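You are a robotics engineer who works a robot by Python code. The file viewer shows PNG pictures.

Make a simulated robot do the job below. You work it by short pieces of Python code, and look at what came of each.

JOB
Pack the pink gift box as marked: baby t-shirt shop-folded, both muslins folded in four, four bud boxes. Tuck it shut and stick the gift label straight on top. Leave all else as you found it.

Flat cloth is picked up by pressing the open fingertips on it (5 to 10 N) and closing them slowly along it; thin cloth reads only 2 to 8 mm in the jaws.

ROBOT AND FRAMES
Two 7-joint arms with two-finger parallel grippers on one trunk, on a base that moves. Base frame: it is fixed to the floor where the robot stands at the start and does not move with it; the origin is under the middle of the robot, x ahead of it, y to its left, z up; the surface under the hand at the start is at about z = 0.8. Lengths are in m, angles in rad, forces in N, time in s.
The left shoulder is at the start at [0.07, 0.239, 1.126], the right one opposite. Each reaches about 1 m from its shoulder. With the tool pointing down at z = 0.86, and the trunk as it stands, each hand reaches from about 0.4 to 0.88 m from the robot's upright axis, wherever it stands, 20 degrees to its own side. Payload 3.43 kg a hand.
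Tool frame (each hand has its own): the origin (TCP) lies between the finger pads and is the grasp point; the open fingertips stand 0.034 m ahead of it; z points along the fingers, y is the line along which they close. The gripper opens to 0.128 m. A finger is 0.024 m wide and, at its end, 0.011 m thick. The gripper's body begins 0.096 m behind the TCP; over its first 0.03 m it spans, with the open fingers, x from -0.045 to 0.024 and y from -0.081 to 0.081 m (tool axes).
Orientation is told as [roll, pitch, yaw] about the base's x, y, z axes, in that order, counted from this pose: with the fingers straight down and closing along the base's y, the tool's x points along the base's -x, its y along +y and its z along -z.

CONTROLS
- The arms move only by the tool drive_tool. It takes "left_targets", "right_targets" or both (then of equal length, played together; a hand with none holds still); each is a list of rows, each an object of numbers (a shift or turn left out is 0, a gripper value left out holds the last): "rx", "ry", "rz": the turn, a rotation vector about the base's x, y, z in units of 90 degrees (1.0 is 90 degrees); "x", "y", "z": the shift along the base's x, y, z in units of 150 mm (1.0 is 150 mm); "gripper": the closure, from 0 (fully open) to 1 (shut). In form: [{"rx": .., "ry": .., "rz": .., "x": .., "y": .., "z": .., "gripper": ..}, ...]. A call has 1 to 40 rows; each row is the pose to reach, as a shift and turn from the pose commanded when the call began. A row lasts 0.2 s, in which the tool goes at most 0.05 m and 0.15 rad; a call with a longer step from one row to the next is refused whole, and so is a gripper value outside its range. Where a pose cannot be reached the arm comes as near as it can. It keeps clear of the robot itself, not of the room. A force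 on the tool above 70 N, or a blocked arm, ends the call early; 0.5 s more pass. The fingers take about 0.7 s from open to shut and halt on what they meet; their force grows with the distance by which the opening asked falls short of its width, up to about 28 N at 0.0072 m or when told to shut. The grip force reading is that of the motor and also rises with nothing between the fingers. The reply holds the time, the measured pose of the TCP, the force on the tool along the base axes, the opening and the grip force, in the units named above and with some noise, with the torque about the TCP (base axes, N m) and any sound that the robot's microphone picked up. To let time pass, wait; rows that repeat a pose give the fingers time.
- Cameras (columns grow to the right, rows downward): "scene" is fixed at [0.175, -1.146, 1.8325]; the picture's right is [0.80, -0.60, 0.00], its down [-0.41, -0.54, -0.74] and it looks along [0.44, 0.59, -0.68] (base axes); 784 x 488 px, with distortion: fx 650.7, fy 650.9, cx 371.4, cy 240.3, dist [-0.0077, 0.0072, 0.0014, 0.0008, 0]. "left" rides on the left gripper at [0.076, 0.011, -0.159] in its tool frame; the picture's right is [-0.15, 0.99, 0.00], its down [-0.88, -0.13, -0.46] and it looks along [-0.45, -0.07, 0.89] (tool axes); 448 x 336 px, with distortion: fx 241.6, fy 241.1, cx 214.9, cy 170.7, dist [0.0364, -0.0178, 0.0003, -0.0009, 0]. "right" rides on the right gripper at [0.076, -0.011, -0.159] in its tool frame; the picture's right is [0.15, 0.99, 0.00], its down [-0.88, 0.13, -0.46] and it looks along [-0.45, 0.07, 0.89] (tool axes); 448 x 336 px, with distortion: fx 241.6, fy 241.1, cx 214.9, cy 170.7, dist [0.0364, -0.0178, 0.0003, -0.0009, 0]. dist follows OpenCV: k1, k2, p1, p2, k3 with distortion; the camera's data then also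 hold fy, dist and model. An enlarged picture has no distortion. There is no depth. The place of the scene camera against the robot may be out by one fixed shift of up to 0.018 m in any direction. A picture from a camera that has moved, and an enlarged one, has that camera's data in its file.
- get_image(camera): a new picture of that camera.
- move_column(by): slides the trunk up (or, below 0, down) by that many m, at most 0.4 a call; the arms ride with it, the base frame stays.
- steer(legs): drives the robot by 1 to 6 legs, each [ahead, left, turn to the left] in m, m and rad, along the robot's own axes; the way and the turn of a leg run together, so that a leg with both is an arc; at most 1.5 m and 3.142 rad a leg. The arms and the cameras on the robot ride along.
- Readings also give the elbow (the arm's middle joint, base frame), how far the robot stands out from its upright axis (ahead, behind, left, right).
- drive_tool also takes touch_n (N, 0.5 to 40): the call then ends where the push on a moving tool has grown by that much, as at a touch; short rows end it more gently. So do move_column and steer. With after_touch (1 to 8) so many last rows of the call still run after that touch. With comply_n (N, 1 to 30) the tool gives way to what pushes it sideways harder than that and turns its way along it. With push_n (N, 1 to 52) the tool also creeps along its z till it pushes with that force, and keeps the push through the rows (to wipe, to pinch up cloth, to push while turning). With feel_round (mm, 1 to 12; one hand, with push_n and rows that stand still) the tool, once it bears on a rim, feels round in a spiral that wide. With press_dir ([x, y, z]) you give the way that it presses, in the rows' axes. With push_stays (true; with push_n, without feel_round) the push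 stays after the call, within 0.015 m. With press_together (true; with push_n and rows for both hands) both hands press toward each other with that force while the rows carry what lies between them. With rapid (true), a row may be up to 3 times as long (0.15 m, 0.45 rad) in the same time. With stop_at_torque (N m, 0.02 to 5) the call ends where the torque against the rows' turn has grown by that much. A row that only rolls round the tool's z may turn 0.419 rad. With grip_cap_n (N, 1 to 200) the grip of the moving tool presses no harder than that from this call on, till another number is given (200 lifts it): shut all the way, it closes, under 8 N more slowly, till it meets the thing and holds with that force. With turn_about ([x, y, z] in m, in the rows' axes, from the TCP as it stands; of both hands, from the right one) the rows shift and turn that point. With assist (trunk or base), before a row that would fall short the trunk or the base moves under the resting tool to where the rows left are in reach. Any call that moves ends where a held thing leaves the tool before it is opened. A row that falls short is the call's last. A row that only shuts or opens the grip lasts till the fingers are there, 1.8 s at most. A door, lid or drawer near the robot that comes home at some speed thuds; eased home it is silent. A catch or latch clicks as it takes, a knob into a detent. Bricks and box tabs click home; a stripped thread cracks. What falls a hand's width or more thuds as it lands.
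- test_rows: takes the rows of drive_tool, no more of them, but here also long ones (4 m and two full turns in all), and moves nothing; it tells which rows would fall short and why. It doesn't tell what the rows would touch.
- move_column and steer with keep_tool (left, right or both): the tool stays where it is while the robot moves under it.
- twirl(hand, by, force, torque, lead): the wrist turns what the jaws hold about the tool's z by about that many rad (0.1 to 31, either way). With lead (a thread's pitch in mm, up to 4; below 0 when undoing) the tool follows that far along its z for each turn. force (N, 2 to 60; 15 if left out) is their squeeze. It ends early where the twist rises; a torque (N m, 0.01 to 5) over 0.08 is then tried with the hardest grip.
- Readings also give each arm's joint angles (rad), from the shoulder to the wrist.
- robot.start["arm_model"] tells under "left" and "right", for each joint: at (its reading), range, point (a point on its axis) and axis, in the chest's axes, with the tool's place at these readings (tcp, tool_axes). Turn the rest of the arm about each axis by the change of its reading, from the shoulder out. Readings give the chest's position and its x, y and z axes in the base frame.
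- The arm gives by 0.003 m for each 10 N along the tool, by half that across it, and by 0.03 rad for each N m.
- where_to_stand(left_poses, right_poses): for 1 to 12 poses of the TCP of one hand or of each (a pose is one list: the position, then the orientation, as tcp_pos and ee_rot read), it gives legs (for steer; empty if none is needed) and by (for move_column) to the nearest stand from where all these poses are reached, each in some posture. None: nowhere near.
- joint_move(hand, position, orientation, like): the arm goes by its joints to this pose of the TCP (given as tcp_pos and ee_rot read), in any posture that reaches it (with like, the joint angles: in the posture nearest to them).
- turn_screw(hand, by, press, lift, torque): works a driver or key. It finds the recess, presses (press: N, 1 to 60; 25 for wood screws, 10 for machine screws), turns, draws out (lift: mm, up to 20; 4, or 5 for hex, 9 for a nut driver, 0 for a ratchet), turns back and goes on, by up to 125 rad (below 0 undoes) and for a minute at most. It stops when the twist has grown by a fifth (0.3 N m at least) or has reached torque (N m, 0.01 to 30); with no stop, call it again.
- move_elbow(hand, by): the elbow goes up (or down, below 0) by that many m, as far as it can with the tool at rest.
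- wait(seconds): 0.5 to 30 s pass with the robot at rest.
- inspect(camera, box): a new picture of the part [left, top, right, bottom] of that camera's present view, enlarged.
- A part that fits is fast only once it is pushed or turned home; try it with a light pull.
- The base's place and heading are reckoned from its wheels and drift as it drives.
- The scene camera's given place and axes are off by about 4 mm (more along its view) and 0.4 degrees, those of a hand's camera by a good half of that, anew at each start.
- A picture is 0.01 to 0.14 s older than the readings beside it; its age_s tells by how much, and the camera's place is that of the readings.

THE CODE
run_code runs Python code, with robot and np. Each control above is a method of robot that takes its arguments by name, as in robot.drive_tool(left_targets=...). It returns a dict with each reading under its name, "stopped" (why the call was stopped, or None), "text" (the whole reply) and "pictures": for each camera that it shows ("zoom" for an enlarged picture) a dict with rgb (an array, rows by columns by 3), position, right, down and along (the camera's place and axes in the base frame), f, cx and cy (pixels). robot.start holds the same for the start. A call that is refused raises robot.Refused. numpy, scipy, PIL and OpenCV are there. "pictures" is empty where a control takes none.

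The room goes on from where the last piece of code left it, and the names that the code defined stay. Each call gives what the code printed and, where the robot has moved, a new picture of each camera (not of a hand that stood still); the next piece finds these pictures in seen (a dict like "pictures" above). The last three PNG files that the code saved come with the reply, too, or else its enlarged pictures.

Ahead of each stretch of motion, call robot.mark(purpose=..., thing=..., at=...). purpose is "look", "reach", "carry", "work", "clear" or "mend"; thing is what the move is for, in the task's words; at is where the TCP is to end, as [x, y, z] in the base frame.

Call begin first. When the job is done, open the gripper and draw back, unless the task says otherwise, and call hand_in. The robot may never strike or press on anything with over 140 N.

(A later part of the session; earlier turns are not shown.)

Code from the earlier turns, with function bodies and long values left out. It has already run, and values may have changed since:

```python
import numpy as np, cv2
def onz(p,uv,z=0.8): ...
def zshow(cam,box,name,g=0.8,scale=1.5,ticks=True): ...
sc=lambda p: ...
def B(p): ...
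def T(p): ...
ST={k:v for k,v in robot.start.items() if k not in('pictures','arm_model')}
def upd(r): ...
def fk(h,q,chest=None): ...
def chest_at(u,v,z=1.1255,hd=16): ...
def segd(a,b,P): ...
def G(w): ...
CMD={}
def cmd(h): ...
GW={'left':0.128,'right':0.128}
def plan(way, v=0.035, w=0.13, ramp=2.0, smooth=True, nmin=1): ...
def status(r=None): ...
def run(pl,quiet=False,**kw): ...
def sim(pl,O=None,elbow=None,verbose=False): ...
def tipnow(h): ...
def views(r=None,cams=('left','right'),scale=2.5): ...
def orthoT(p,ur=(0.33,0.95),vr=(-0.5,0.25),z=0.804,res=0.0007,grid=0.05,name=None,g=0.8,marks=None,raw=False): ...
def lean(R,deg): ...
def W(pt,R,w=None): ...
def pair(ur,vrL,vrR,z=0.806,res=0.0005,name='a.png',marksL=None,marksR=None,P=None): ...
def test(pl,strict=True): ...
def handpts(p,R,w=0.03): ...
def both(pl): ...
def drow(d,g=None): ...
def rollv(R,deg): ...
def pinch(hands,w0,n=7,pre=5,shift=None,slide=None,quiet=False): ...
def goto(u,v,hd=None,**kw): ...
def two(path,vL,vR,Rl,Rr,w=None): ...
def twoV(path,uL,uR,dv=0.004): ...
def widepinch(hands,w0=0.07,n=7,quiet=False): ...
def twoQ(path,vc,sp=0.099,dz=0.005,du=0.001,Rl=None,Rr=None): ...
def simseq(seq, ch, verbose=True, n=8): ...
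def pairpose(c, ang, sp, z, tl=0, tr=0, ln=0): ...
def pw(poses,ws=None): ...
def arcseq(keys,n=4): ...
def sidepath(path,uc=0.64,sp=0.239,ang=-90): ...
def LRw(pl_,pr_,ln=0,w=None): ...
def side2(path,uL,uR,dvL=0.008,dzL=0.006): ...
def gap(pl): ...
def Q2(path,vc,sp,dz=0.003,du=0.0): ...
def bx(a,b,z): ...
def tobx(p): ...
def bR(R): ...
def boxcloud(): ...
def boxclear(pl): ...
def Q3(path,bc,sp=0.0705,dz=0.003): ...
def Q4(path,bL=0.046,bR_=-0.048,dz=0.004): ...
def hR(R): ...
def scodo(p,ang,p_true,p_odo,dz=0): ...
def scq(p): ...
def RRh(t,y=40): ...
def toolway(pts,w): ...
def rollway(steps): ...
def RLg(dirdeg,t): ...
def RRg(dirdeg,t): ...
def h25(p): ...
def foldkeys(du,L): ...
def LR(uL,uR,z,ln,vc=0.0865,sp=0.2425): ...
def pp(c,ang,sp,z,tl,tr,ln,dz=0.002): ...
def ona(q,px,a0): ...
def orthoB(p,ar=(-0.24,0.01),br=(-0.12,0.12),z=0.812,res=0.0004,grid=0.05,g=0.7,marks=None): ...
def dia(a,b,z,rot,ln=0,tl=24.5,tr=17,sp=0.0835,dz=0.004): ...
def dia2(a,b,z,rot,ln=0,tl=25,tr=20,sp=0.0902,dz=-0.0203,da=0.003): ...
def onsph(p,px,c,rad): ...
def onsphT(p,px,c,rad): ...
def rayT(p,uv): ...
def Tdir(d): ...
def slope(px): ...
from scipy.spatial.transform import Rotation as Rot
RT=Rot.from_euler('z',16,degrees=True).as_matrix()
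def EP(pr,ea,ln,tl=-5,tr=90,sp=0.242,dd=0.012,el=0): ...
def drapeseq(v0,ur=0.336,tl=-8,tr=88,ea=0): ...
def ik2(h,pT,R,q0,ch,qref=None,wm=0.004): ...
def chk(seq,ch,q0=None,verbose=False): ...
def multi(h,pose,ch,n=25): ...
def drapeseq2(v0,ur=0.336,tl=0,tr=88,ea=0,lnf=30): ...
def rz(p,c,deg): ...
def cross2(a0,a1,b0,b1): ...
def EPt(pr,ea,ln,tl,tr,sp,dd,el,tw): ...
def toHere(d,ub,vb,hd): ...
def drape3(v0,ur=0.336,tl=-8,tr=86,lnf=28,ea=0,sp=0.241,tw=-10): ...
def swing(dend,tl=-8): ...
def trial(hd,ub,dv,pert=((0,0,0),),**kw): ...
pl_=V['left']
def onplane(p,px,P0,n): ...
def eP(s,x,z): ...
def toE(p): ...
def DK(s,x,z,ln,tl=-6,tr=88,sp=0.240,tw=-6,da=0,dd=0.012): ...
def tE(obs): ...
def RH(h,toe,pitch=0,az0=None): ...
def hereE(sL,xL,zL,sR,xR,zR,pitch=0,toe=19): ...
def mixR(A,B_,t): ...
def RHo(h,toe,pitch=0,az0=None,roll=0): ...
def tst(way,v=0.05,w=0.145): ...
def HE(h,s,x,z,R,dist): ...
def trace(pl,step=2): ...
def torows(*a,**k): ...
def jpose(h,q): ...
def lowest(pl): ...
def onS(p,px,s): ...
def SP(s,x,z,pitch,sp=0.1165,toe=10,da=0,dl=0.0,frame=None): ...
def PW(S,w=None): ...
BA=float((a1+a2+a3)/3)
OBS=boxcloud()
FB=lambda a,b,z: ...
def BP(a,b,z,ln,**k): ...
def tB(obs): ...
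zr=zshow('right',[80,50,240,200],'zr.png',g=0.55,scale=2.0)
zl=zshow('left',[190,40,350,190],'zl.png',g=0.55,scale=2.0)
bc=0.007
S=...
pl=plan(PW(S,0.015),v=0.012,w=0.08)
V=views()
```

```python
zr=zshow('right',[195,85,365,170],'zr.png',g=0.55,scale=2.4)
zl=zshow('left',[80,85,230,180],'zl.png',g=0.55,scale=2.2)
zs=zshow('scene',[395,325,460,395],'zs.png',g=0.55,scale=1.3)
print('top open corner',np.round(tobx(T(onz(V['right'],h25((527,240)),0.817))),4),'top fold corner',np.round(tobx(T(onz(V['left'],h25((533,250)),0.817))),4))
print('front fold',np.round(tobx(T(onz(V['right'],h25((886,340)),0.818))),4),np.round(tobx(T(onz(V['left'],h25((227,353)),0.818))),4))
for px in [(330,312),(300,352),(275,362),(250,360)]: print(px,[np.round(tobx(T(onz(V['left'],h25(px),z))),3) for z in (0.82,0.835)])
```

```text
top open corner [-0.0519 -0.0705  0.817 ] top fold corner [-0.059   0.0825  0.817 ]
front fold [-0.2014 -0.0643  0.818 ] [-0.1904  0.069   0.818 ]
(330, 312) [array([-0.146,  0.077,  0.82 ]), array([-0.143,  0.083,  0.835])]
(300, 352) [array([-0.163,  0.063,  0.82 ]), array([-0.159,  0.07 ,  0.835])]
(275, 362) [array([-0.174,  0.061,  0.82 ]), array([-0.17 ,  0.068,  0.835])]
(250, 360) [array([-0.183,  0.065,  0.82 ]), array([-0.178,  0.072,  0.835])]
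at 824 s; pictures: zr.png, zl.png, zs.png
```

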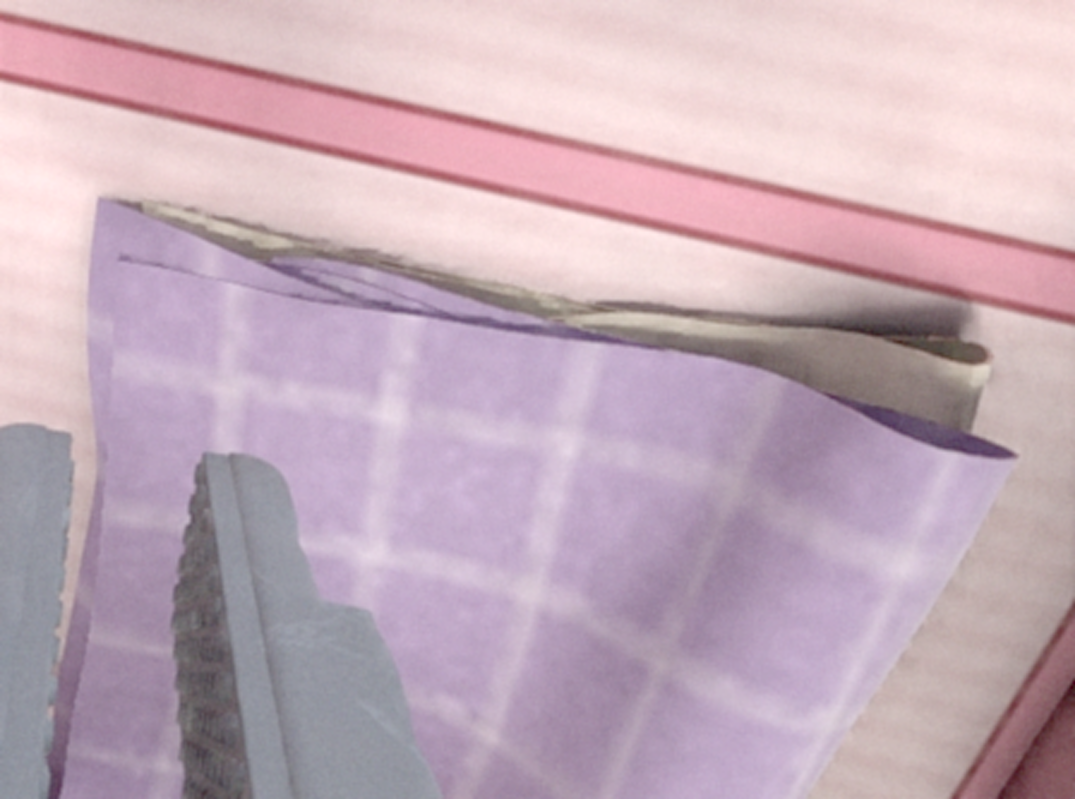

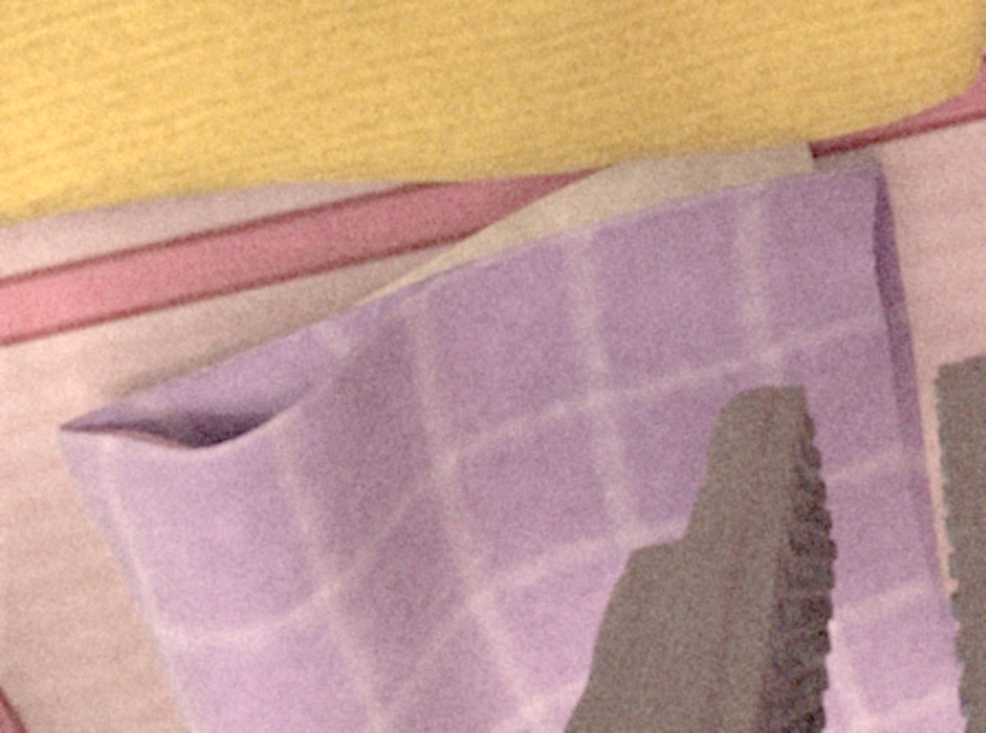

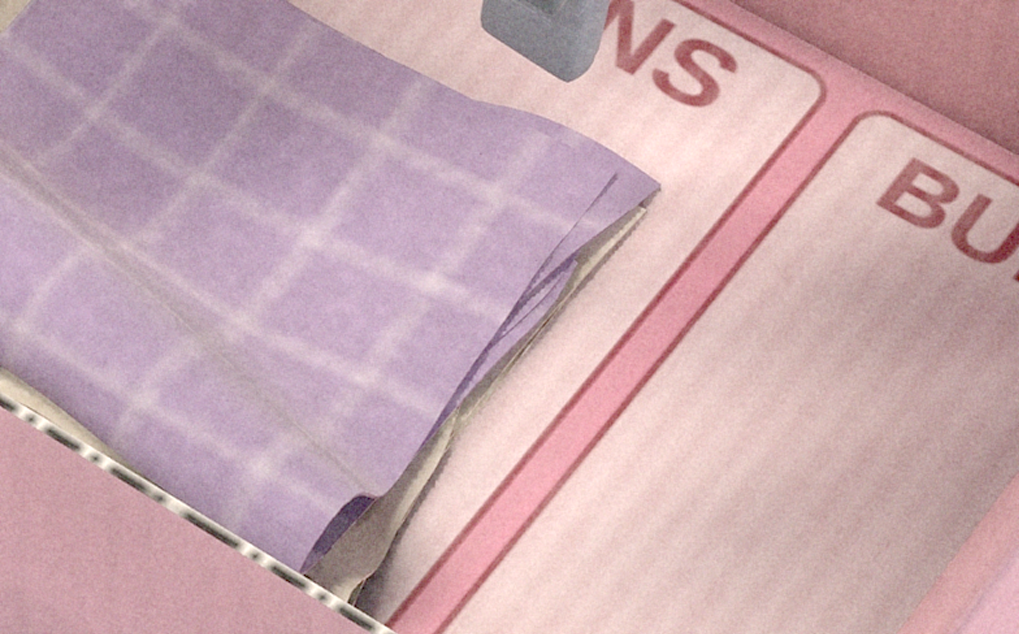

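```python
def BH(h,a,b,z,ln,toe=10,da=0): return (bx(a,b,z),RHo(h,toe,90-ln,BA+da,180))
L=[(-0.125,0.058,0.868,4),(-0.160,0.055,0.846,-2),(-0.168,0.055,0.833,-4),(-0.178,0.055,0.824,-5),(-0.185,0.055,0.817,-5)]
Rr=[(-0.12,-0.046,0.862,4),(-0.157,-0.044,0.838,-2),(-0.168,-0.044,0.823,-4),(-0.181,-0.044,0.818,-5),(-0.193,-0.044,0.815,-6)]
pl=plan({'left':[W(*BH('left',*k),0.004) for k in L],'right':[W(*BH('right',*k),0.004) for k in Rr]},v=0.014,w=0.08)
test(pl); boxclear(pl); print(gap(pl)); assert gap(pl)>0.02
robot.mark(purpose='work',thing='purple muslin',at=[float(x) for x in B(bx(-0.19,-0.05,0.85))])
r=run(pl)
V=views()
zs=zshow('scene',[330,280,470,410],'zs.png',g=0.55,scale=1.3)
```

```text
12 rows; every row is in reach
left min clearance 0.034 at row 11 0.034
right min clearance 0.028 at row 11 0.028
0.055756772611390976
stopped: None
  > left joints allow a turn about the tool's z of: [2.793, -3.84]
  > right joints allow a turn about the tool's z of: [3.84, -2.618]
left T [ 0.4117 -0.6883  0.8512] z-ax [-0.1  -0.17 -0.98] y-ax [ 0.99 -0.11 -0.09] F [0.7 0.1 2.3] w 0.003 gf 0.1 q [ 1.03  0.47 -1.5   1.76  1.19 -1.33 -0.25] el [ 0.36  -0.321  1.129]
right T [ 0.392  -0.7974  0.8484] z-ax [-0.08  0.18 -0.98] y-ax [-0.99  0.11  0.1 ] F [ 1.3 -0.3  0.2] w 0.0039 gf 0.1 q [ 0.97  0.48 -1.42  1.75  1.18 -1.4  -0.38] el [ 0.229 -1.125  1.114]
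t 826.8 chest [-0.1009 -0.6624  1.3316] base [0.0789, -0.665, 0.129]
at 827 s; pictures: scene, right, left, left.png, right.png, zs.png
```

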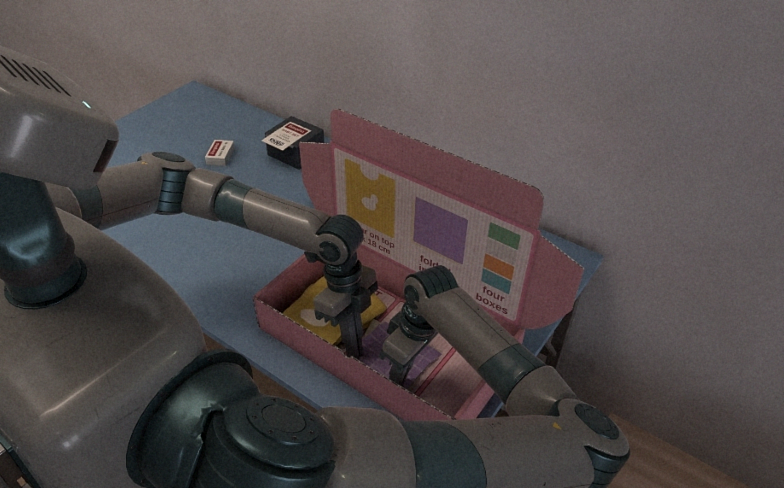

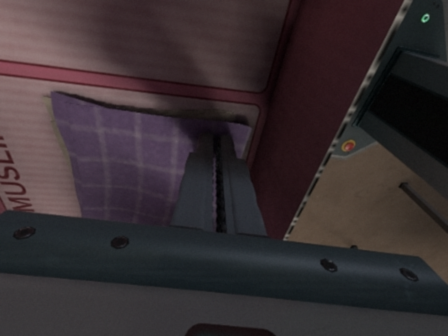

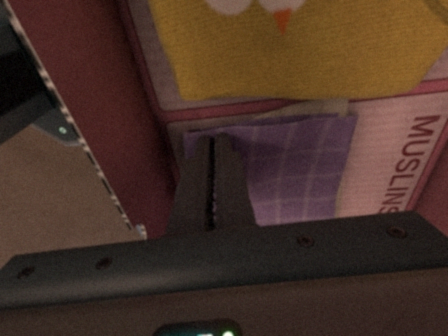

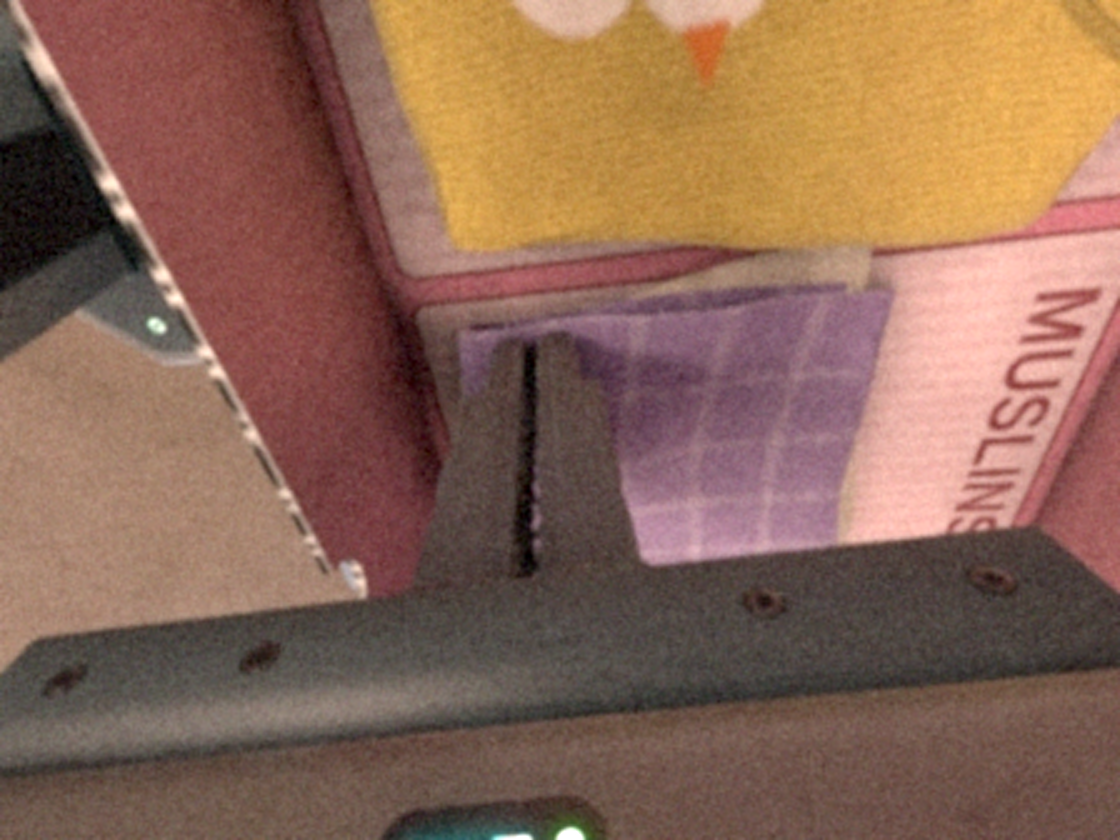

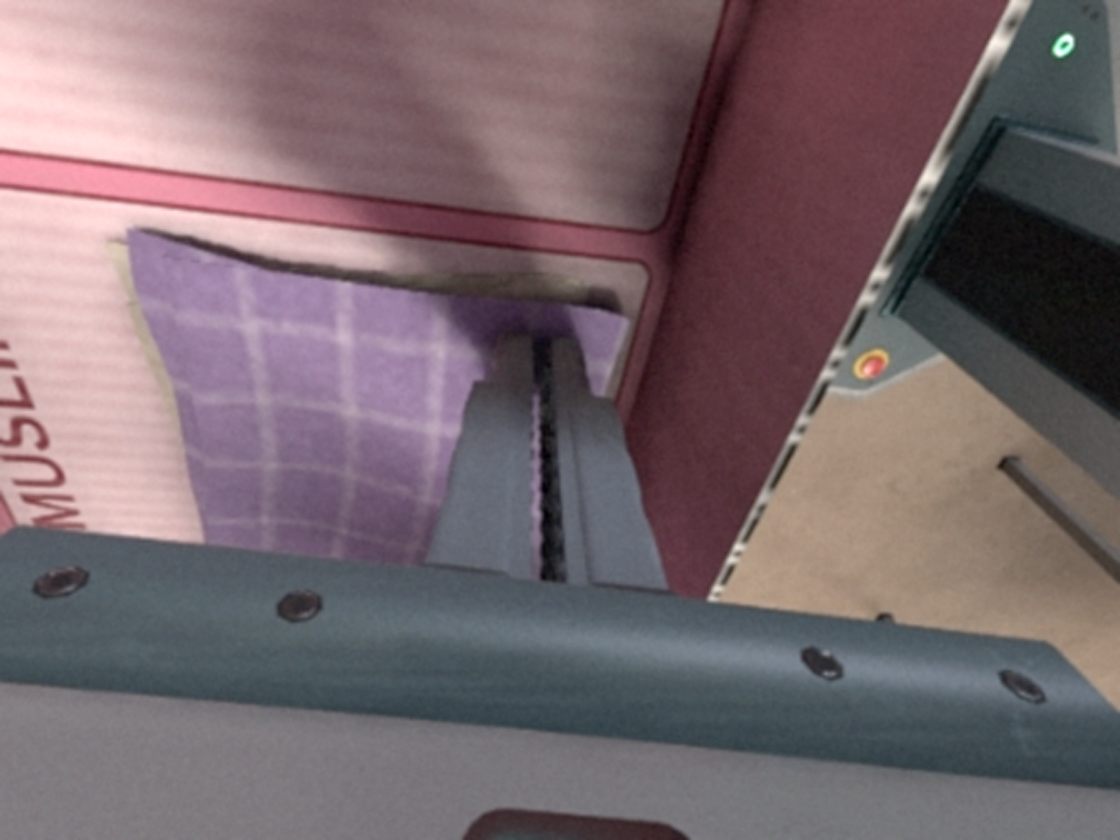

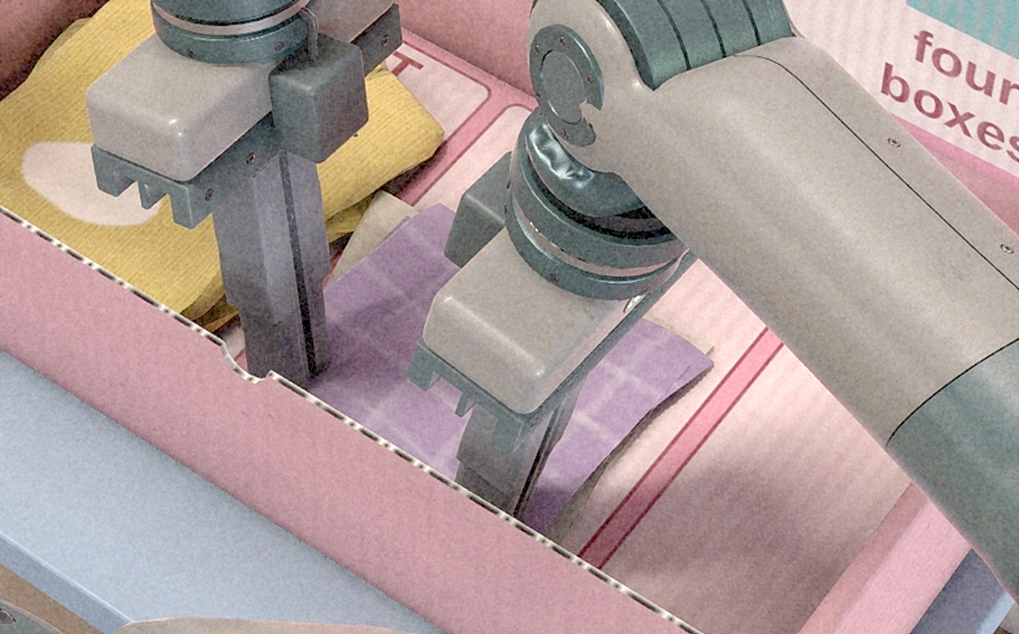

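```python
for nm,c,px,z in [('top open','right',(128,229),0.816),('cream','right',(106,241),0.808),('front R','right',(630,319),0.814),('top fold','left',(893,292),0.816),('bottom fold','left',(848,285),0.812),('cream L','left',(870,250),0.808),('front L','left',(460,329),0.814)]:
    print(nm,np.round(tobx(T(onz(V[c],h25(px),z))),4))
print(tobx(tipnow('left')),tobx(tipnow('right')))
rows=[{'z':-0.002*k/0.15} for k in range(1,6)]
r=upd(robot.drive_tool(left_targets=[{'z':-0.0026*k/0.15} for k in range(1,6)],right_targets=[{'z':-0.0021*k/0.15} for k in range(1,6)],touch_n=5)); CMD.clear(); status(r)
print(tobx(tipnow('left')),tobx(tipnow('right')))
```

```text
top open [-0.0748 -0.0794  0.816 ]
cream [-0.0639 -0.0716  0.808 ]
front R [-0.2217 -0.0669  0.814 ]
top fold [-0.0745  0.0712  0.816 ]
bottom fold [-0.0863  0.0731  0.812 ]
cream L [-0.0801  0.0819  0.808 ]
front L [-0.2098  0.0728  0.814 ]
[-0.1854  0.0557  0.8179] [-0.1937 -0.0431  0.8151]
stopped: stopped in row 4 (left hand): the force on the tool changed by as much as was asked; the commanded pose now lies on the row's line, as far along as the tool got
  > left joints allow a turn about the tool's z of: [2.793, -3.84]
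  > right joints allow a turn about the tool's z of: [3.84, -2.618]
  > stopped in row 4 (left hand): the force on the tool changed by as much as was asked; the commanded pose now lies on the row's line, as far along as the tool got
left T [ 0.4113 -0.6884  0.8476] z-ax [-0.1  -0.17 -0.98] y-ax [ 0.99 -0.11 -0.09] F [0.7 0.1 0.5] w 0.003 gf 0.1 q [ 1.02  0.47 -1.5   1.76  1.18 -1.33 -0.26] el [ 0.358 -0.321  1.127]
right T [ 0.3921 -0.7975  0.8451] z-ax [-0.08  0.18 -0.98] y-ax [-0.99  0.11  0.1 ] F [ 1.9 -0.   0.7] w 0.0039 gf 0.1 q [ 0.97  0.48 -1.43  1.74  1.18 -1.4  -0.38] el [ 0.228 -1.124  1.113]
t 828.2 chest [-0.1009 -0.6624  1.3314] base [0.0789, -0.665, 0.129]
[-0.1859  0.0556  0.8143] [-0.1936 -0.0431  0.8118]
at 828 s; pictures: scene, right, left
```

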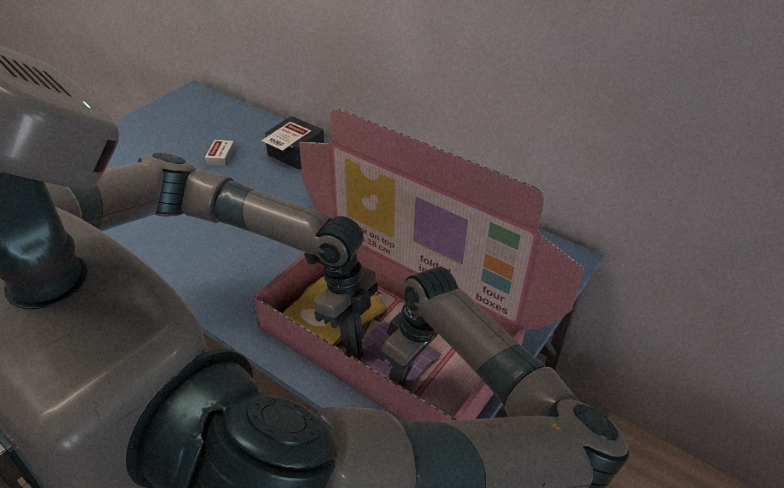

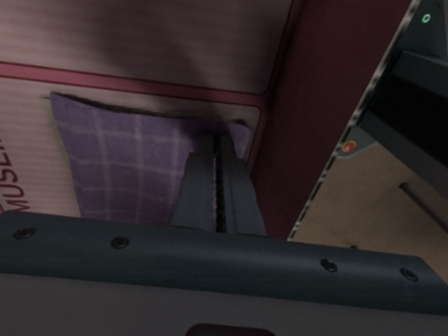

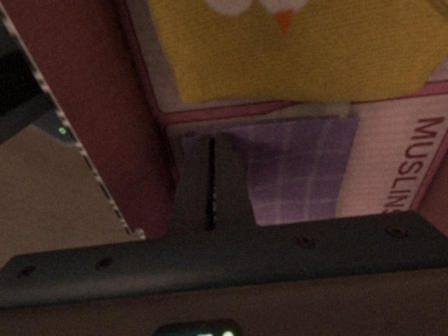

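```python
im=orthoT(pl_,ur=(0.70,0.92),vr=(-0.65,0.12),z=0.83,res=0.0006,grid=0.05,name='a.png',g=0.6)
print(type(im))
```

```text
<class 'numpy.ndarray'>
at 828 s; pictures: a.png
```

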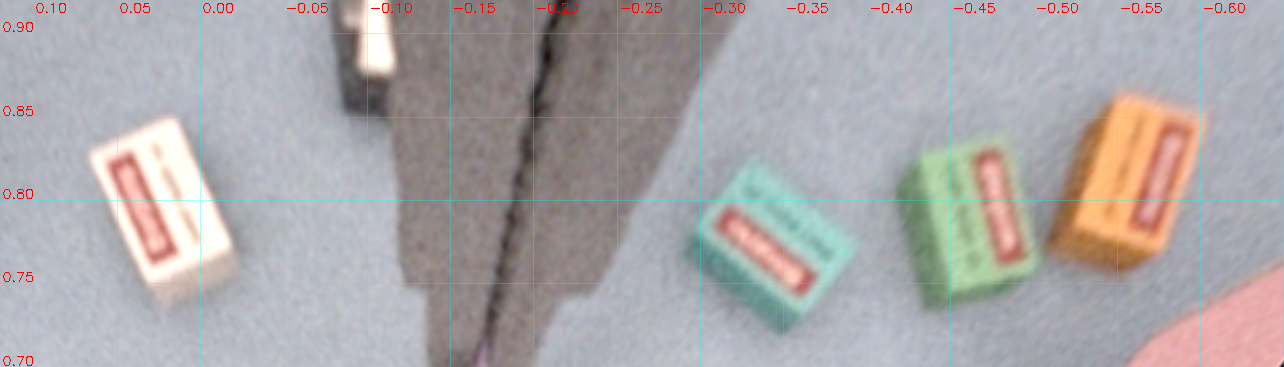

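```python
def RC(camaz,ln=0,roll=0):
    """top-down hand in the box frame: camera toward azimuth camaz, top leaning toward the camera by ln; roll: top toward camaz-90"""
    a=np.radians(camaz+BA); c=np.array([np.cos(a),np.sin(a),0]); up=np.array([0,0,1.]); f=np.radians(ln)
    z=-(up*np.cos(f)+c*np.sin(f)); x=c*np.cos(f)-up*np.sin(f)
    M=np.c_[x,np.cross(z,x),z]
    M=Rot.from_rotvec(c*np.radians(roll)).as_matrix()@M
    return RT@M
print(np.round(T(RC(180,20,5)[:,2]),2))
BUD={'green':dict(p=(0.169,0.292),cam=110,ln=22,slot=-0.027,pc=180),'white':dict(p=(0.138,0.783),cam=-62,ln=14,slot=-0.0835,pc=180),
     'orange':dict(p=(0.202,0.198),cam=77,ln=14,slot=-0.14,pc=180),'teal':dict(p=(0.144,0.419),cam=146,ln=0,slot=-0.1965,pc=0)}
def evalstand(a,b,hd,zc,verbose=False):
    P=bx(a,b,0); chs=chest_at(P[0],P[1],zc,16+BA+hd); out=[]
    for nm,d in BUD.items():
        for kind in ('pick','place'):
            pose=(bx(*d['p'],0.817),RC(d['cam'],d['ln'])) if kind=='pick' else (bx(d['slot'],-0.126,0.82),RC(d['pc'],d['ln'],5 if d['pc']==180 else -5))
            best=None
            for q7 in (-1.5,0,1.5):
                q,e,m=ik2('left',pose[0],pose[1],np.array([1.4,0.4,-1.5,1.4,1.4,-1.4,q7]),chs,wm=0.001)
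                if best is None or e<best[1]-1e-4: best=(q,e,m)
            q,e,m=best; t,R,pts,_=fk('left',q,chs)
            cu=segd(pts[1],pts[3],OBS).min()-0.07; cf=segd(pts[3],pts[5],OBS).min()-0.05
            out.append((e,m,cu,cf))
            if verbose: print(nm,kind,np.round(q,2),'e%.3f m%.2f up %.3f fore %.3f'%(e,m,cu,cf),np.round(tobx(T(pts[3])),2))
    o=np.array(out); return round(o[:,0].max(),3),round(o[:,1].min(),2),round(o[:,2].min(),3),round(o[:,3].min(),3)
for zc in (1.2,1.33):
  for a in (-0.62,-0.56):
    for b in (0.16,0.24):
      for hd in (-20,-32):
        print(zc,a,b,hd,tuple(map(float,evalstand(a,b,hd,zc))))
```

```text
[ 0.33 -0.12 -0.94]
1.2 -0.62 0.16 -20 (0.0, 0.2, 0.018, 0.025)
1.2 -0.62 0.16 -32 (0.0, 0.0, -0.026, -0.006)
1.2 -0.62 0.24 -20 (0.0, 0.27, 0.052, 0.036)
1.2 -0.62 0.24 -32 (0.0, 0.02, 0.003, 0.023)
1.2 -0.56 0.16 -20 (0.0, 0.19, -0.031, -0.011)
1.2 -0.56 0.16 -32 (0.0, 0.03, -0.068, -0.049)
1.2 -0.56 0.24 -20 (0.0, 0.23, 0.004, 0.024)
1.2 -0.56 0.24 -32 (0.0, 0.06, -0.042, -0.022)
1.33 -0.62 0.16 -20 (0.008, 0.14, 0.033, -0.003)
1.33 -0.62 0.16 -32 (0.0, 0.33, 0.005, 0.025)
1.33 -0.62 0.24 -20 (0.0, 0.25, 0.034, -0.001)
1.33 -0.62 0.24 -32 (0.0, 0.41, 0.033, 0.045)
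1.33 -0.56 0.16 -20 (0.0, 0.38, 0.004, 0.024)
1.33 -0.56 0.16 -32 (0.0, 0.32, -0.04, -0.02)
1.33 -0.56 0.24 -20 (0.0, 0.23, 0.037, 0.057)
1.33 -0.56 0.24 -32 (0.0, 0.4, -0.011, 0.009)
at 828 s; pictures: none, as the robot has not moved
```

```python
for zc in (1.33,):
  for a in (-0.64,-0.60,-0.57):
    for b in (0.26,0.32):
      for hd in (-18,-26):
        print(zc,a,b,hd,tuple(map(float,evalstand(a,b,hd,zc))))
evalstand(-0.60,0.29,-24,1.33,True)
```

```text
1.33 -0.64 0.26 -18 (0.014, 0.12, 0.041, -0.023)
1.33 -0.64 0.26 -26 (0.0, 0.32, 0.034, -0.001)
1.33 -0.64 0.32 -18 (0.029, 0.0, 0.058, -0.021)
1.33 -0.64 0.32 -26 (0.003, 0.12, 0.029, -0.016)
1.33 -0.6 0.26 -18 (0.0, 0.15, 0.046, 0.015)
1.33 -0.6 0.26 -26 (0.0, 0.32, 0.053, 0.048)
1.33 -0.6 0.32 -18 (0.014, 0.0, 0.029, -0.009)
1.33 -0.6 0.32 -26 (0.0, 0.15, 0.074, 0.047)
1.33 -0.57 0.26 -18 (0.0, 0.15, 0.067, 0.05)
1.33 -0.57 0.26 -26 (0.0, 0.3, 0.031, 0.051)
1.33 -0.57 0.32 -18 (0.01, 0.0, 0.074, 0.046)
1.33 -0.57 0.32 -26 (0.0, 0.15, 0.071, 0.077)
green pick [ 0.97  0.81 -1.29  1.37  1.32 -0.96 -0.31] e0.000 m1.05 up 0.236 fore 0.103 [-0.08  0.64  1.16]
green place [ 1.07 -0.2  -1.5   0.95  0.68 -1.36  1.67] e0.000 m0.21 up 0.093 fore 0.089 [-0.15  0.23  1.13]
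white pick [ 1.03  1.18 -1.51  1.02  1.44 -1.26  2.37] e0.000 m0.63 up 0.350 fore 0.365 [-0.13  0.76  1.23]
white place [ 0.98 -0.2  -1.35  1.04  0.66 -1.47  1.62] e0.000 m0.20 up 0.105 fore 0.110 [-0.17  0.23  1.11]
orange pick [ 1.15  0.42 -1.36  0.77  1.5  -1.2  -1.11] e0.000 m0.73 up 0.069 fore 0.041 [-0.04  0.46  1.17]
orange place [ 0.94 -0.21 -1.38  1.17  0.63 -1.55  1.73] e0.000 m0.19 up 0.117 fore 0.136 [-0.18  0.23  1.09]
teal pick [ 1.05  0.88 -1.39  1.38  1.29 -1.29  0.34] e0.000 m0.71 up 0.258 fore 0.129 [-0.07  0.66  1.19]
teal place [ 1.14 -0.19 -1.66  1.17  1.16 -1.33 -1.31] e0.000 m0.21 up 0.082 fore 0.102 [-0.14  0.22  1.16]
at 828 s; pictures: none, as the robot has not moved
```

```python
def rel(ah,lf,z):
    x,y,h=ST['robot x, y, heading']; return T((x+ah*np.cos(h)-lf*np.sin(h),y+ah*np.sin(h)+lf*np.cos(h),z))
hd0=np.degrees(ST['robot x, y, heading'][2])-16-BA; print(hd0)
RL1,RR1=cmd('left')[1],cmd('right')[1]
RLt=RC(110+24+hd0,10); RRp=RC(-100+hd0,0)
tl_,tr_=tipnow('left'),tipnow('right')
wayL=[W(tl_+[0,0,0.035],RL1,0.004),W(bx(-0.19,0.07,0.93),mixR(RL1,RLt,0.1),0.02),W(bx(-0.22,0.22,1.0),mixR(RL1,RLt,0.5),0.06),W(rel(0.42,0.44,1.02),RLt,0.105)]
wayR=[W(tr_+[0,0,0.035],RR1,0.004),W(bx(-0.20,-0.055,0.93),mixR(RR1,RRp,0.1),0.01),W(bx(-0.29,-0.17,1.0),mixR(RR1,RRp,0.5),0.02),W(rel(0.28,-0.38,1.0),RRp,0.03)]
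pl=plan({'left':wayL,'right':wayR},v=0.04,w=0.12); test(pl); boxclear(pl); both(pl)
robot.mark(purpose='clear',thing='purple muslin',at=[float(x) for x in B(rel(0.42,0.44,1.05))])
r=run(pl)
zs=zshow('scene',[240,230,540,450],'zs.png',g=0.55,scale=1.5)
```

```text
-2.2954064661428477
16 rows; right hand would fall short: row 12, 13, 14, 15, 16 (row 12: joint 4 at its end (1 is at the shoulder); short by 0.035 m and 0.017 rad; the last pose is in reach with the trunk moved by -0.25 m; with assist the robot looks for a place from which the rows are in reach)
Traceback (most recent call last):
  File "code295", line 9, in <module>
    pl=plan({'left':wayL,'right':wayR},v=0.04,w=0.12); test(pl); boxclear(pl); both(pl)
                                                       ~~~~^^^^
  File "code20", line 7, in test
    if strict: assert 'every row is in reach' in t
                      ^^^^^^^^^^^^^^^^^^^^^^^^^^^^
AssertionError
at 828 s; pictures: scene
```

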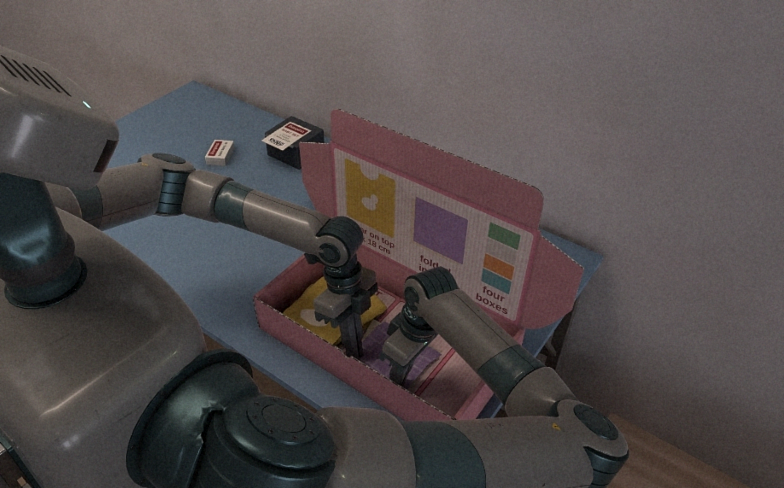

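```python
ps=robot.get_image(camera='scene')['pictures']['scene']; q=sc(ps)
print([np.round(T(onz(q,(612,414),z)),2) for z in (0.45,0.6,0.7,0.75)])
for ah,lf,z in [(0.27,-0.52,1.0),(0.25,-0.55,1.0),(0.3,-0.5,0.97),(0.2,-0.58,1.0)]:
    wayR=[W(tr_+[0,0,0.035],RR1,0.004),W(bx(-0.20,-0.055,0.93),mixR(RR1,RRp,0.1),0.01),W(bx(-0.26,-0.22,1.0),mixR(RR1,RRp,0.5),0.02),W(rel(ah,lf,z),RRp,0.03)]
    print(ah,lf,z,tst({'right':wayR})[0])
```

```text
[array([ 0.93, -1.07,  0.45]), array([ 0.81, -1.08,  0.6 ]), array([ 0.73, -1.09,  0.7 ]), array([ 0.7 , -1.09,  0.75])]
0.27 -0.52 1.0 ok
0.25 -0.55 1.0 ok
0.3 -0.5 0.97 ok
0.2 -0.58 1.0 ok
at 828 s; pictures: scene
```

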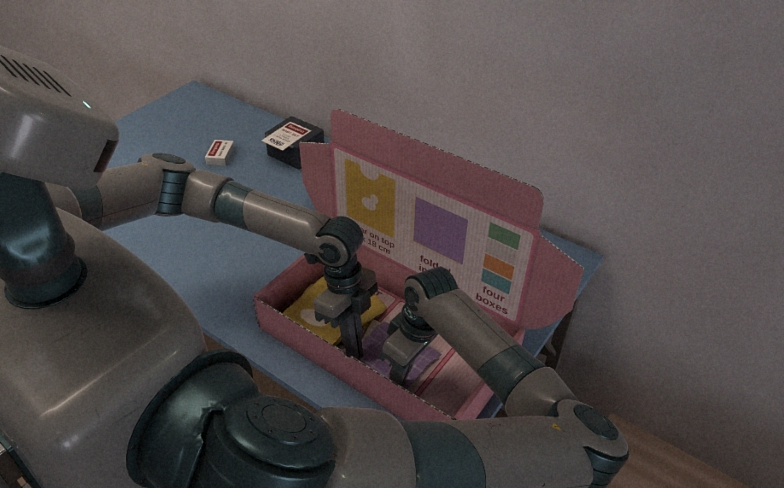

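```python
wayR=[W(tr_+[0,0,0.035],RR1,0.004),W(bx(-0.20,-0.055,0.93),mixR(RR1,RRp,0.1),0.01),W(bx(-0.26,-0.22,1.0),mixR(RR1,RRp,0.5),0.02),W(rel(0.30,-0.49,0.98),RRp,0.03)]
pl=plan({'left':wayL,'right':wayR},v=0.04,w=0.12); test(pl); boxclear(pl); both(pl)
robot.mark(purpose='clear',thing='purple muslin',at=[float(x) for x in B(rel(0.42,0.44,1.05))])
r=run(pl)
zs=zshow('scene',[240,230,540,450],'zs.png',g=0.55,scale=1.5)
robot.mark(purpose='reach',thing='green bud box',at=[float(x) for x in B(bx(-0.01,0.52,1.05))])
P=bx(-0.575,0.29,0); r=goto(P[0],P[1],16+BA-24)
V=views(cams=('left',))
```

```text
18 rows; every row is in reach
left min clearance 0.033 at row 0 0.196
right min clearance 0.028 at row 0 0.328
left err 0.0001 {'upper': 0.194, 'fore': 0.124, 'hand': 0.034} q [ 1.11  1.55 -1.25  2.26  1.49 -1.3  -0.1 ] el [ 0.1036 -0.0178  1.3222]
right err 0.0001 {'upper': 0.238, 'fore': 0.127, 'hand': 0.028} q [ 0.95  1.76 -1.34  2.4   1.36 -1.23 -0.71] el [-0.1714 -1.3243  1.368 ]
hand-hand 0.055 arm-hand 0.094
stopped: None
  > left joints allow a turn about the tool's z of: [2.793, -2.967]
  > right joints allow a turn about the tool's z of: [3.665, -2.269]
left T [ 0.3711 -0.2838  1.0532] z-ax [ 0.1  -0.14 -0.98] y-ax [ 0.82  0.58 -0.  ] F [ 0.2 -0.4 -0.5] w 0.1042 gf 0.1 q [ 1.08  1.55 -1.21  2.26  1.5  -1.3  -0.1 ] el [ 0.102 -0.018  1.323]
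right T [ 0.116  -1.1912  1.0131] z-ax [ 0.    0.01 -1.  ] y-ax [-0.95  0.32  0.  ] F [ 0.7 -0.  -0.5] w 0.0301 gf 0.0 q [ 0.92  1.77 -1.31  2.4   1.37 -1.22 -0.72] el [-0.174 -1.324  1.372]
t 832.4 chest [-0.1038 -0.662   1.3313] base [0.0789, -0.665, 0.129]
stopped: None
left T [ 0.6246 -0.2558  1.055 ] z-ax [ 0.04 -0.17 -0.99] y-ax [0.97 0.23 0.  ] F [ 0.3 -0.2 -0.6] w 0.1042 gf 0.0 q [ 1.08  1.55 -1.21  2.26  1.5  -1.3  -0.1 ] el [0.475 0.093 1.323]
right T [ 0.0524 -1.0042  1.0126] z-ax [ 0.    0.01 -1.  ] y-ax [-0.76  0.64 -0.  ] F [ 0.4 -0.5 -0.1] w 0.0301 gf 0.1 q [ 0.92  1.77 -1.31  2.4   1.36 -1.22 -0.71] el [-0.263 -1.02   1.372]
t 834.5 chest [ 0.0436 -0.4321  1.3313] base [0.1585, -0.3993, -0.251]
at 835 s; pictures: scene, right, left, zs.png, left.png
```

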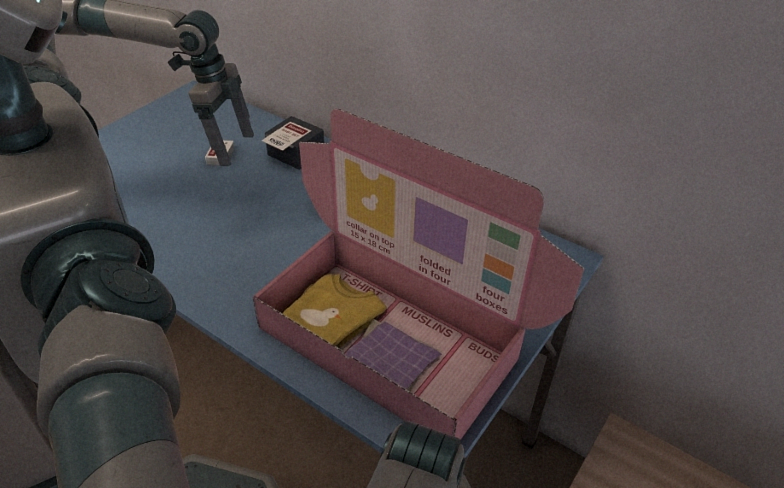

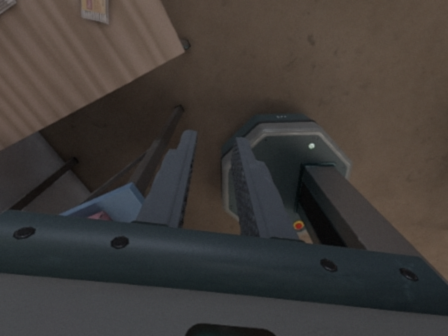

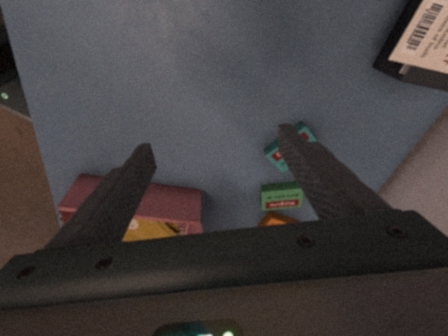

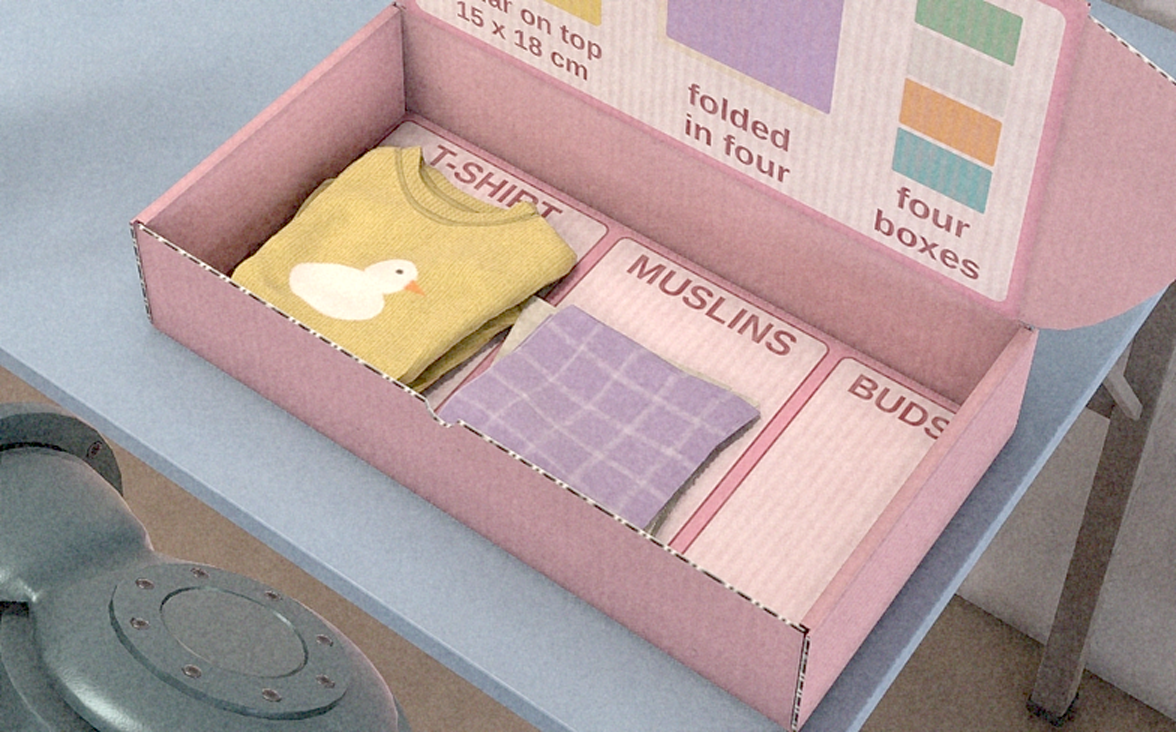

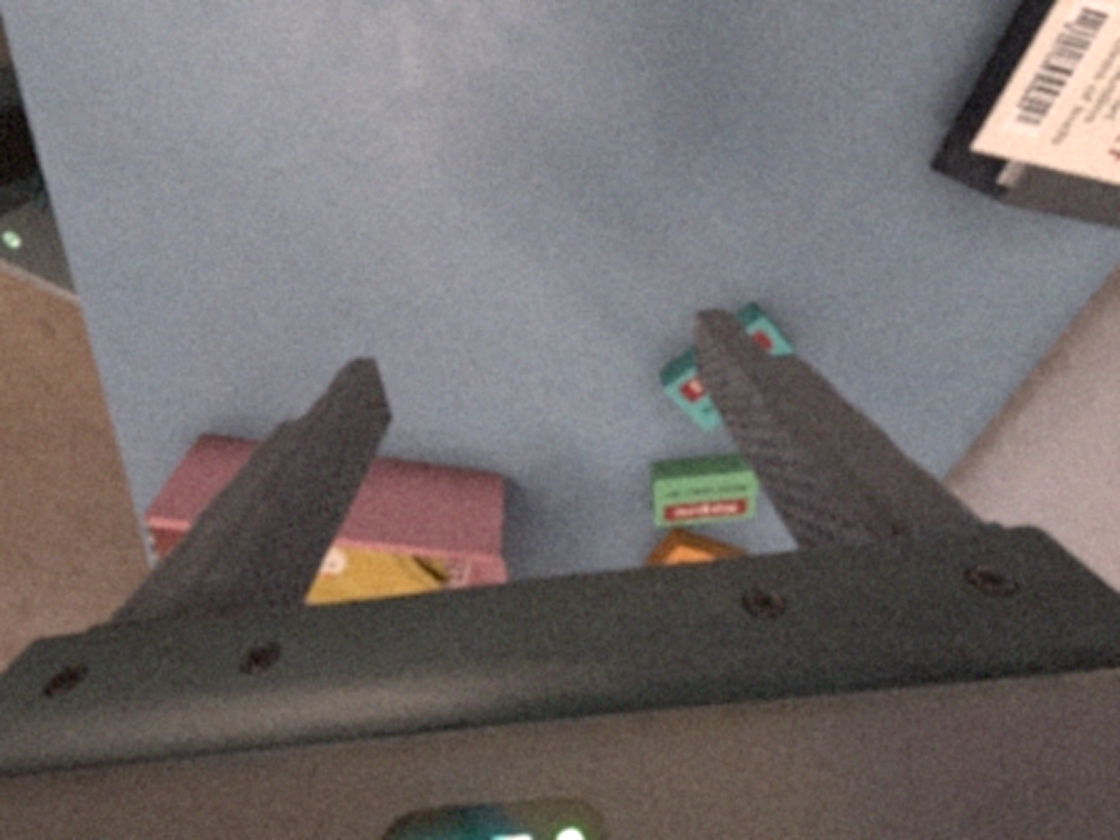

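```python
zl=zshow('left',[235,110,345,230],'zl.png',g=0.6,scale=2.2)
for nm,px,z in [('FL bottom',(203,436),0.8),('BL bottom',(503,476),0.8),('FL top',(148,522),0.893),('BL top',(502,555),0.893),('table edge',(5,30),0.8),('table edge',(148,560),0.8)]:
    print(nm,np.round(tobx(T(onz(V['left'],h25(px),z))),4))
print(tobx(tipnow('left')))
```

```text
FL bottom [-0.239   0.2662  0.8   ]
BL bottom [0.0074 0.2665 0.8   ]
FL top [-0.2382  0.2628  0.893 ]
BL top [0.0081 0.27   0.893 ]
table edge [-0.3073  0.5338  0.8   ]
table edge [-0.306   0.1022  0.8   ]
[-0.0166  0.5095  1.0215]
at 835 s; pictures: zl.png
```

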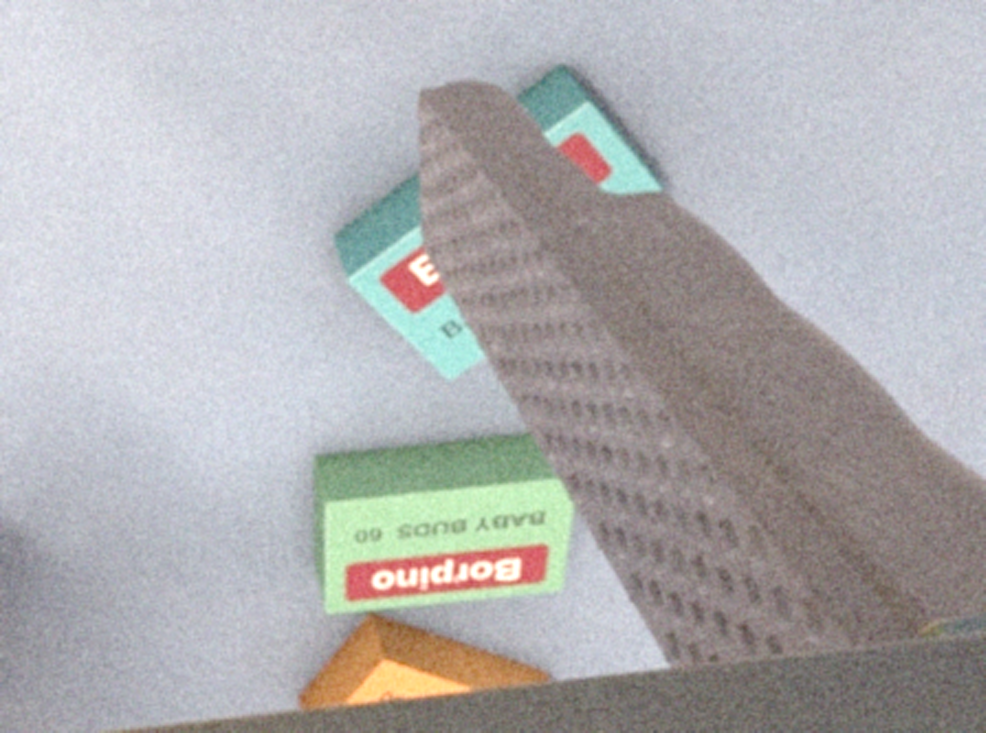

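```python
pb=tobx(T(onz(zl,(315,456),0.8)))
for z in (0.822,0.826,0.83,0.834): print(z,np.round(tobx(T(onz(zl,(325,502),z)))-pb,4))
def rect(p,pxs,z):
    P=np.array([tobx(T(onz(p,px,z))) for px in pxs]); c=P.mean(0)
    d=((P[1]-P[0])+(P[2]-P[3]))/2; e=((P[3]-P[0])+(P[2]-P[1]))/2
    az1=np.degrees(np.arctan2(d[1],d[0])); az2=np.degrees(np.arctan2(e[1],e[0]))
    return np.round(c,4),round(float(np.linalg.norm(d)),4),round(float(np.linalg.norm(e)),4),round(float(az1),1),round(float(az2),1)
print(rect(zl,[(325,502),(575,475),(562,591),(326,613)],0.826))
for px in [(348,278),(450,380),(587,101)]: print('teal',np.round(tobx(T(onz(zl,px,0.826))),4))
print('orange',np.round(tobx(T(onz(zl,(374,614),0.8))),4),np.round(tobx(T(onz(zl,(553,676),0.8))),4),np.round(tobx(T(onz(zl,(300,697),0.8))),4))
```

```text
0.822 [ 0.0003 -0.0021  0.022 ]
0.826 [-0.0016  0.0012  0.026 ]
0.83 [-0.0034  0.0045  0.03  ]
0.834 [-0.0053  0.0078  0.034 ]
(array([0.1788, 0.2936, 0.826 ]), 0.0846, 0.0552, 18.2, -71.1)
teal [0.1081 0.395  0.826 ]
teal [0.1531 0.3637 0.826 ]
teal [0.1552 0.4642 0.826 ]
orange [0.1793 0.2322 0.8   ] [0.2634 0.2108 0.8   ] [0.1655 0.1807 0.8   ]
at 835 s; pictures: none, as the robot has not moved
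```

```python
Rg=RC(108.5,22)
pl=plan({'left':[W(bx(0.10,0.46,0.975),mixR(cmd('left')[1],Rg,0.55),0.104),W(bx(0.168,0.325,0.875),Rg,0.104)]},v=0.04,w=0.12)
test(pl); boxclear(pl); sim(pl)
robot.mark(purpose='reach',thing='green bud box',at=[float(x) for x in B(bx(0.175,0.305,0.842))])
r=run(pl)
V=views(cams=('left',))
def armclear():
    out={}
    for h in ('left','right'):
        t,R,pts,_=fk(h,np.array(ST[h+'_joint angles']))
        out[h]=(round(float(segd(pts[1],pts[3],OBS).min()-0.07),3),round(float(segd(pts[3],pts[5],OBS).min()-0.05),3),np.round(tobx(T(pts[3])),2))
    return out
print(armclear())
```

```text
10 rows; every row is in reach
left min clearance 0.085 at row 9 0.085
left err 0.0001 {'upper': 0.271, 'fore': 0.126, 'hand': 0.121} q [ 1.    0.96 -1.27  1.55  1.37 -1.02 -0.3 ] el [ 0.5903 -0.0866  1.1946]
stopped: None
  > left joints allow a turn about the tool's z of: [2.618, -3.316]
left T [ 0.7882 -0.4505  0.9047] z-ax [ 0.07 -0.37 -0.93] y-ax [ 0.98  0.21 -0.  ] F [ 0.1  0.5 -0.9] w 0.1042 gf 0.1 q [ 0.99  0.97 -1.26  1.57  1.37 -1.03 -0.3 ] el [ 0.592 -0.081  1.193]
right T [ 0.0546 -1.0024  1.0135] z-ax [ 0.  0. -1.] y-ax [-0.76  0.64  0.  ] F [ 0.8 -0.1 -0.2] w 0.0301 gf 0.0 q [ 0.92  1.78 -1.31  2.4   1.37 -1.22 -0.72] el [-0.264 -1.019  1.372]
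t 837.1 chest [ 0.0468 -0.4304  1.3304] base [0.1587, -0.3988, -0.251]
{'left': (0.274, 0.128, array([-0.07,  0.69,  1.19])), 'right': (0.504, 0.408, array([-0.82, -0.34,  1.37]))}
at 837 s; pictures: scene, left, left.png
```

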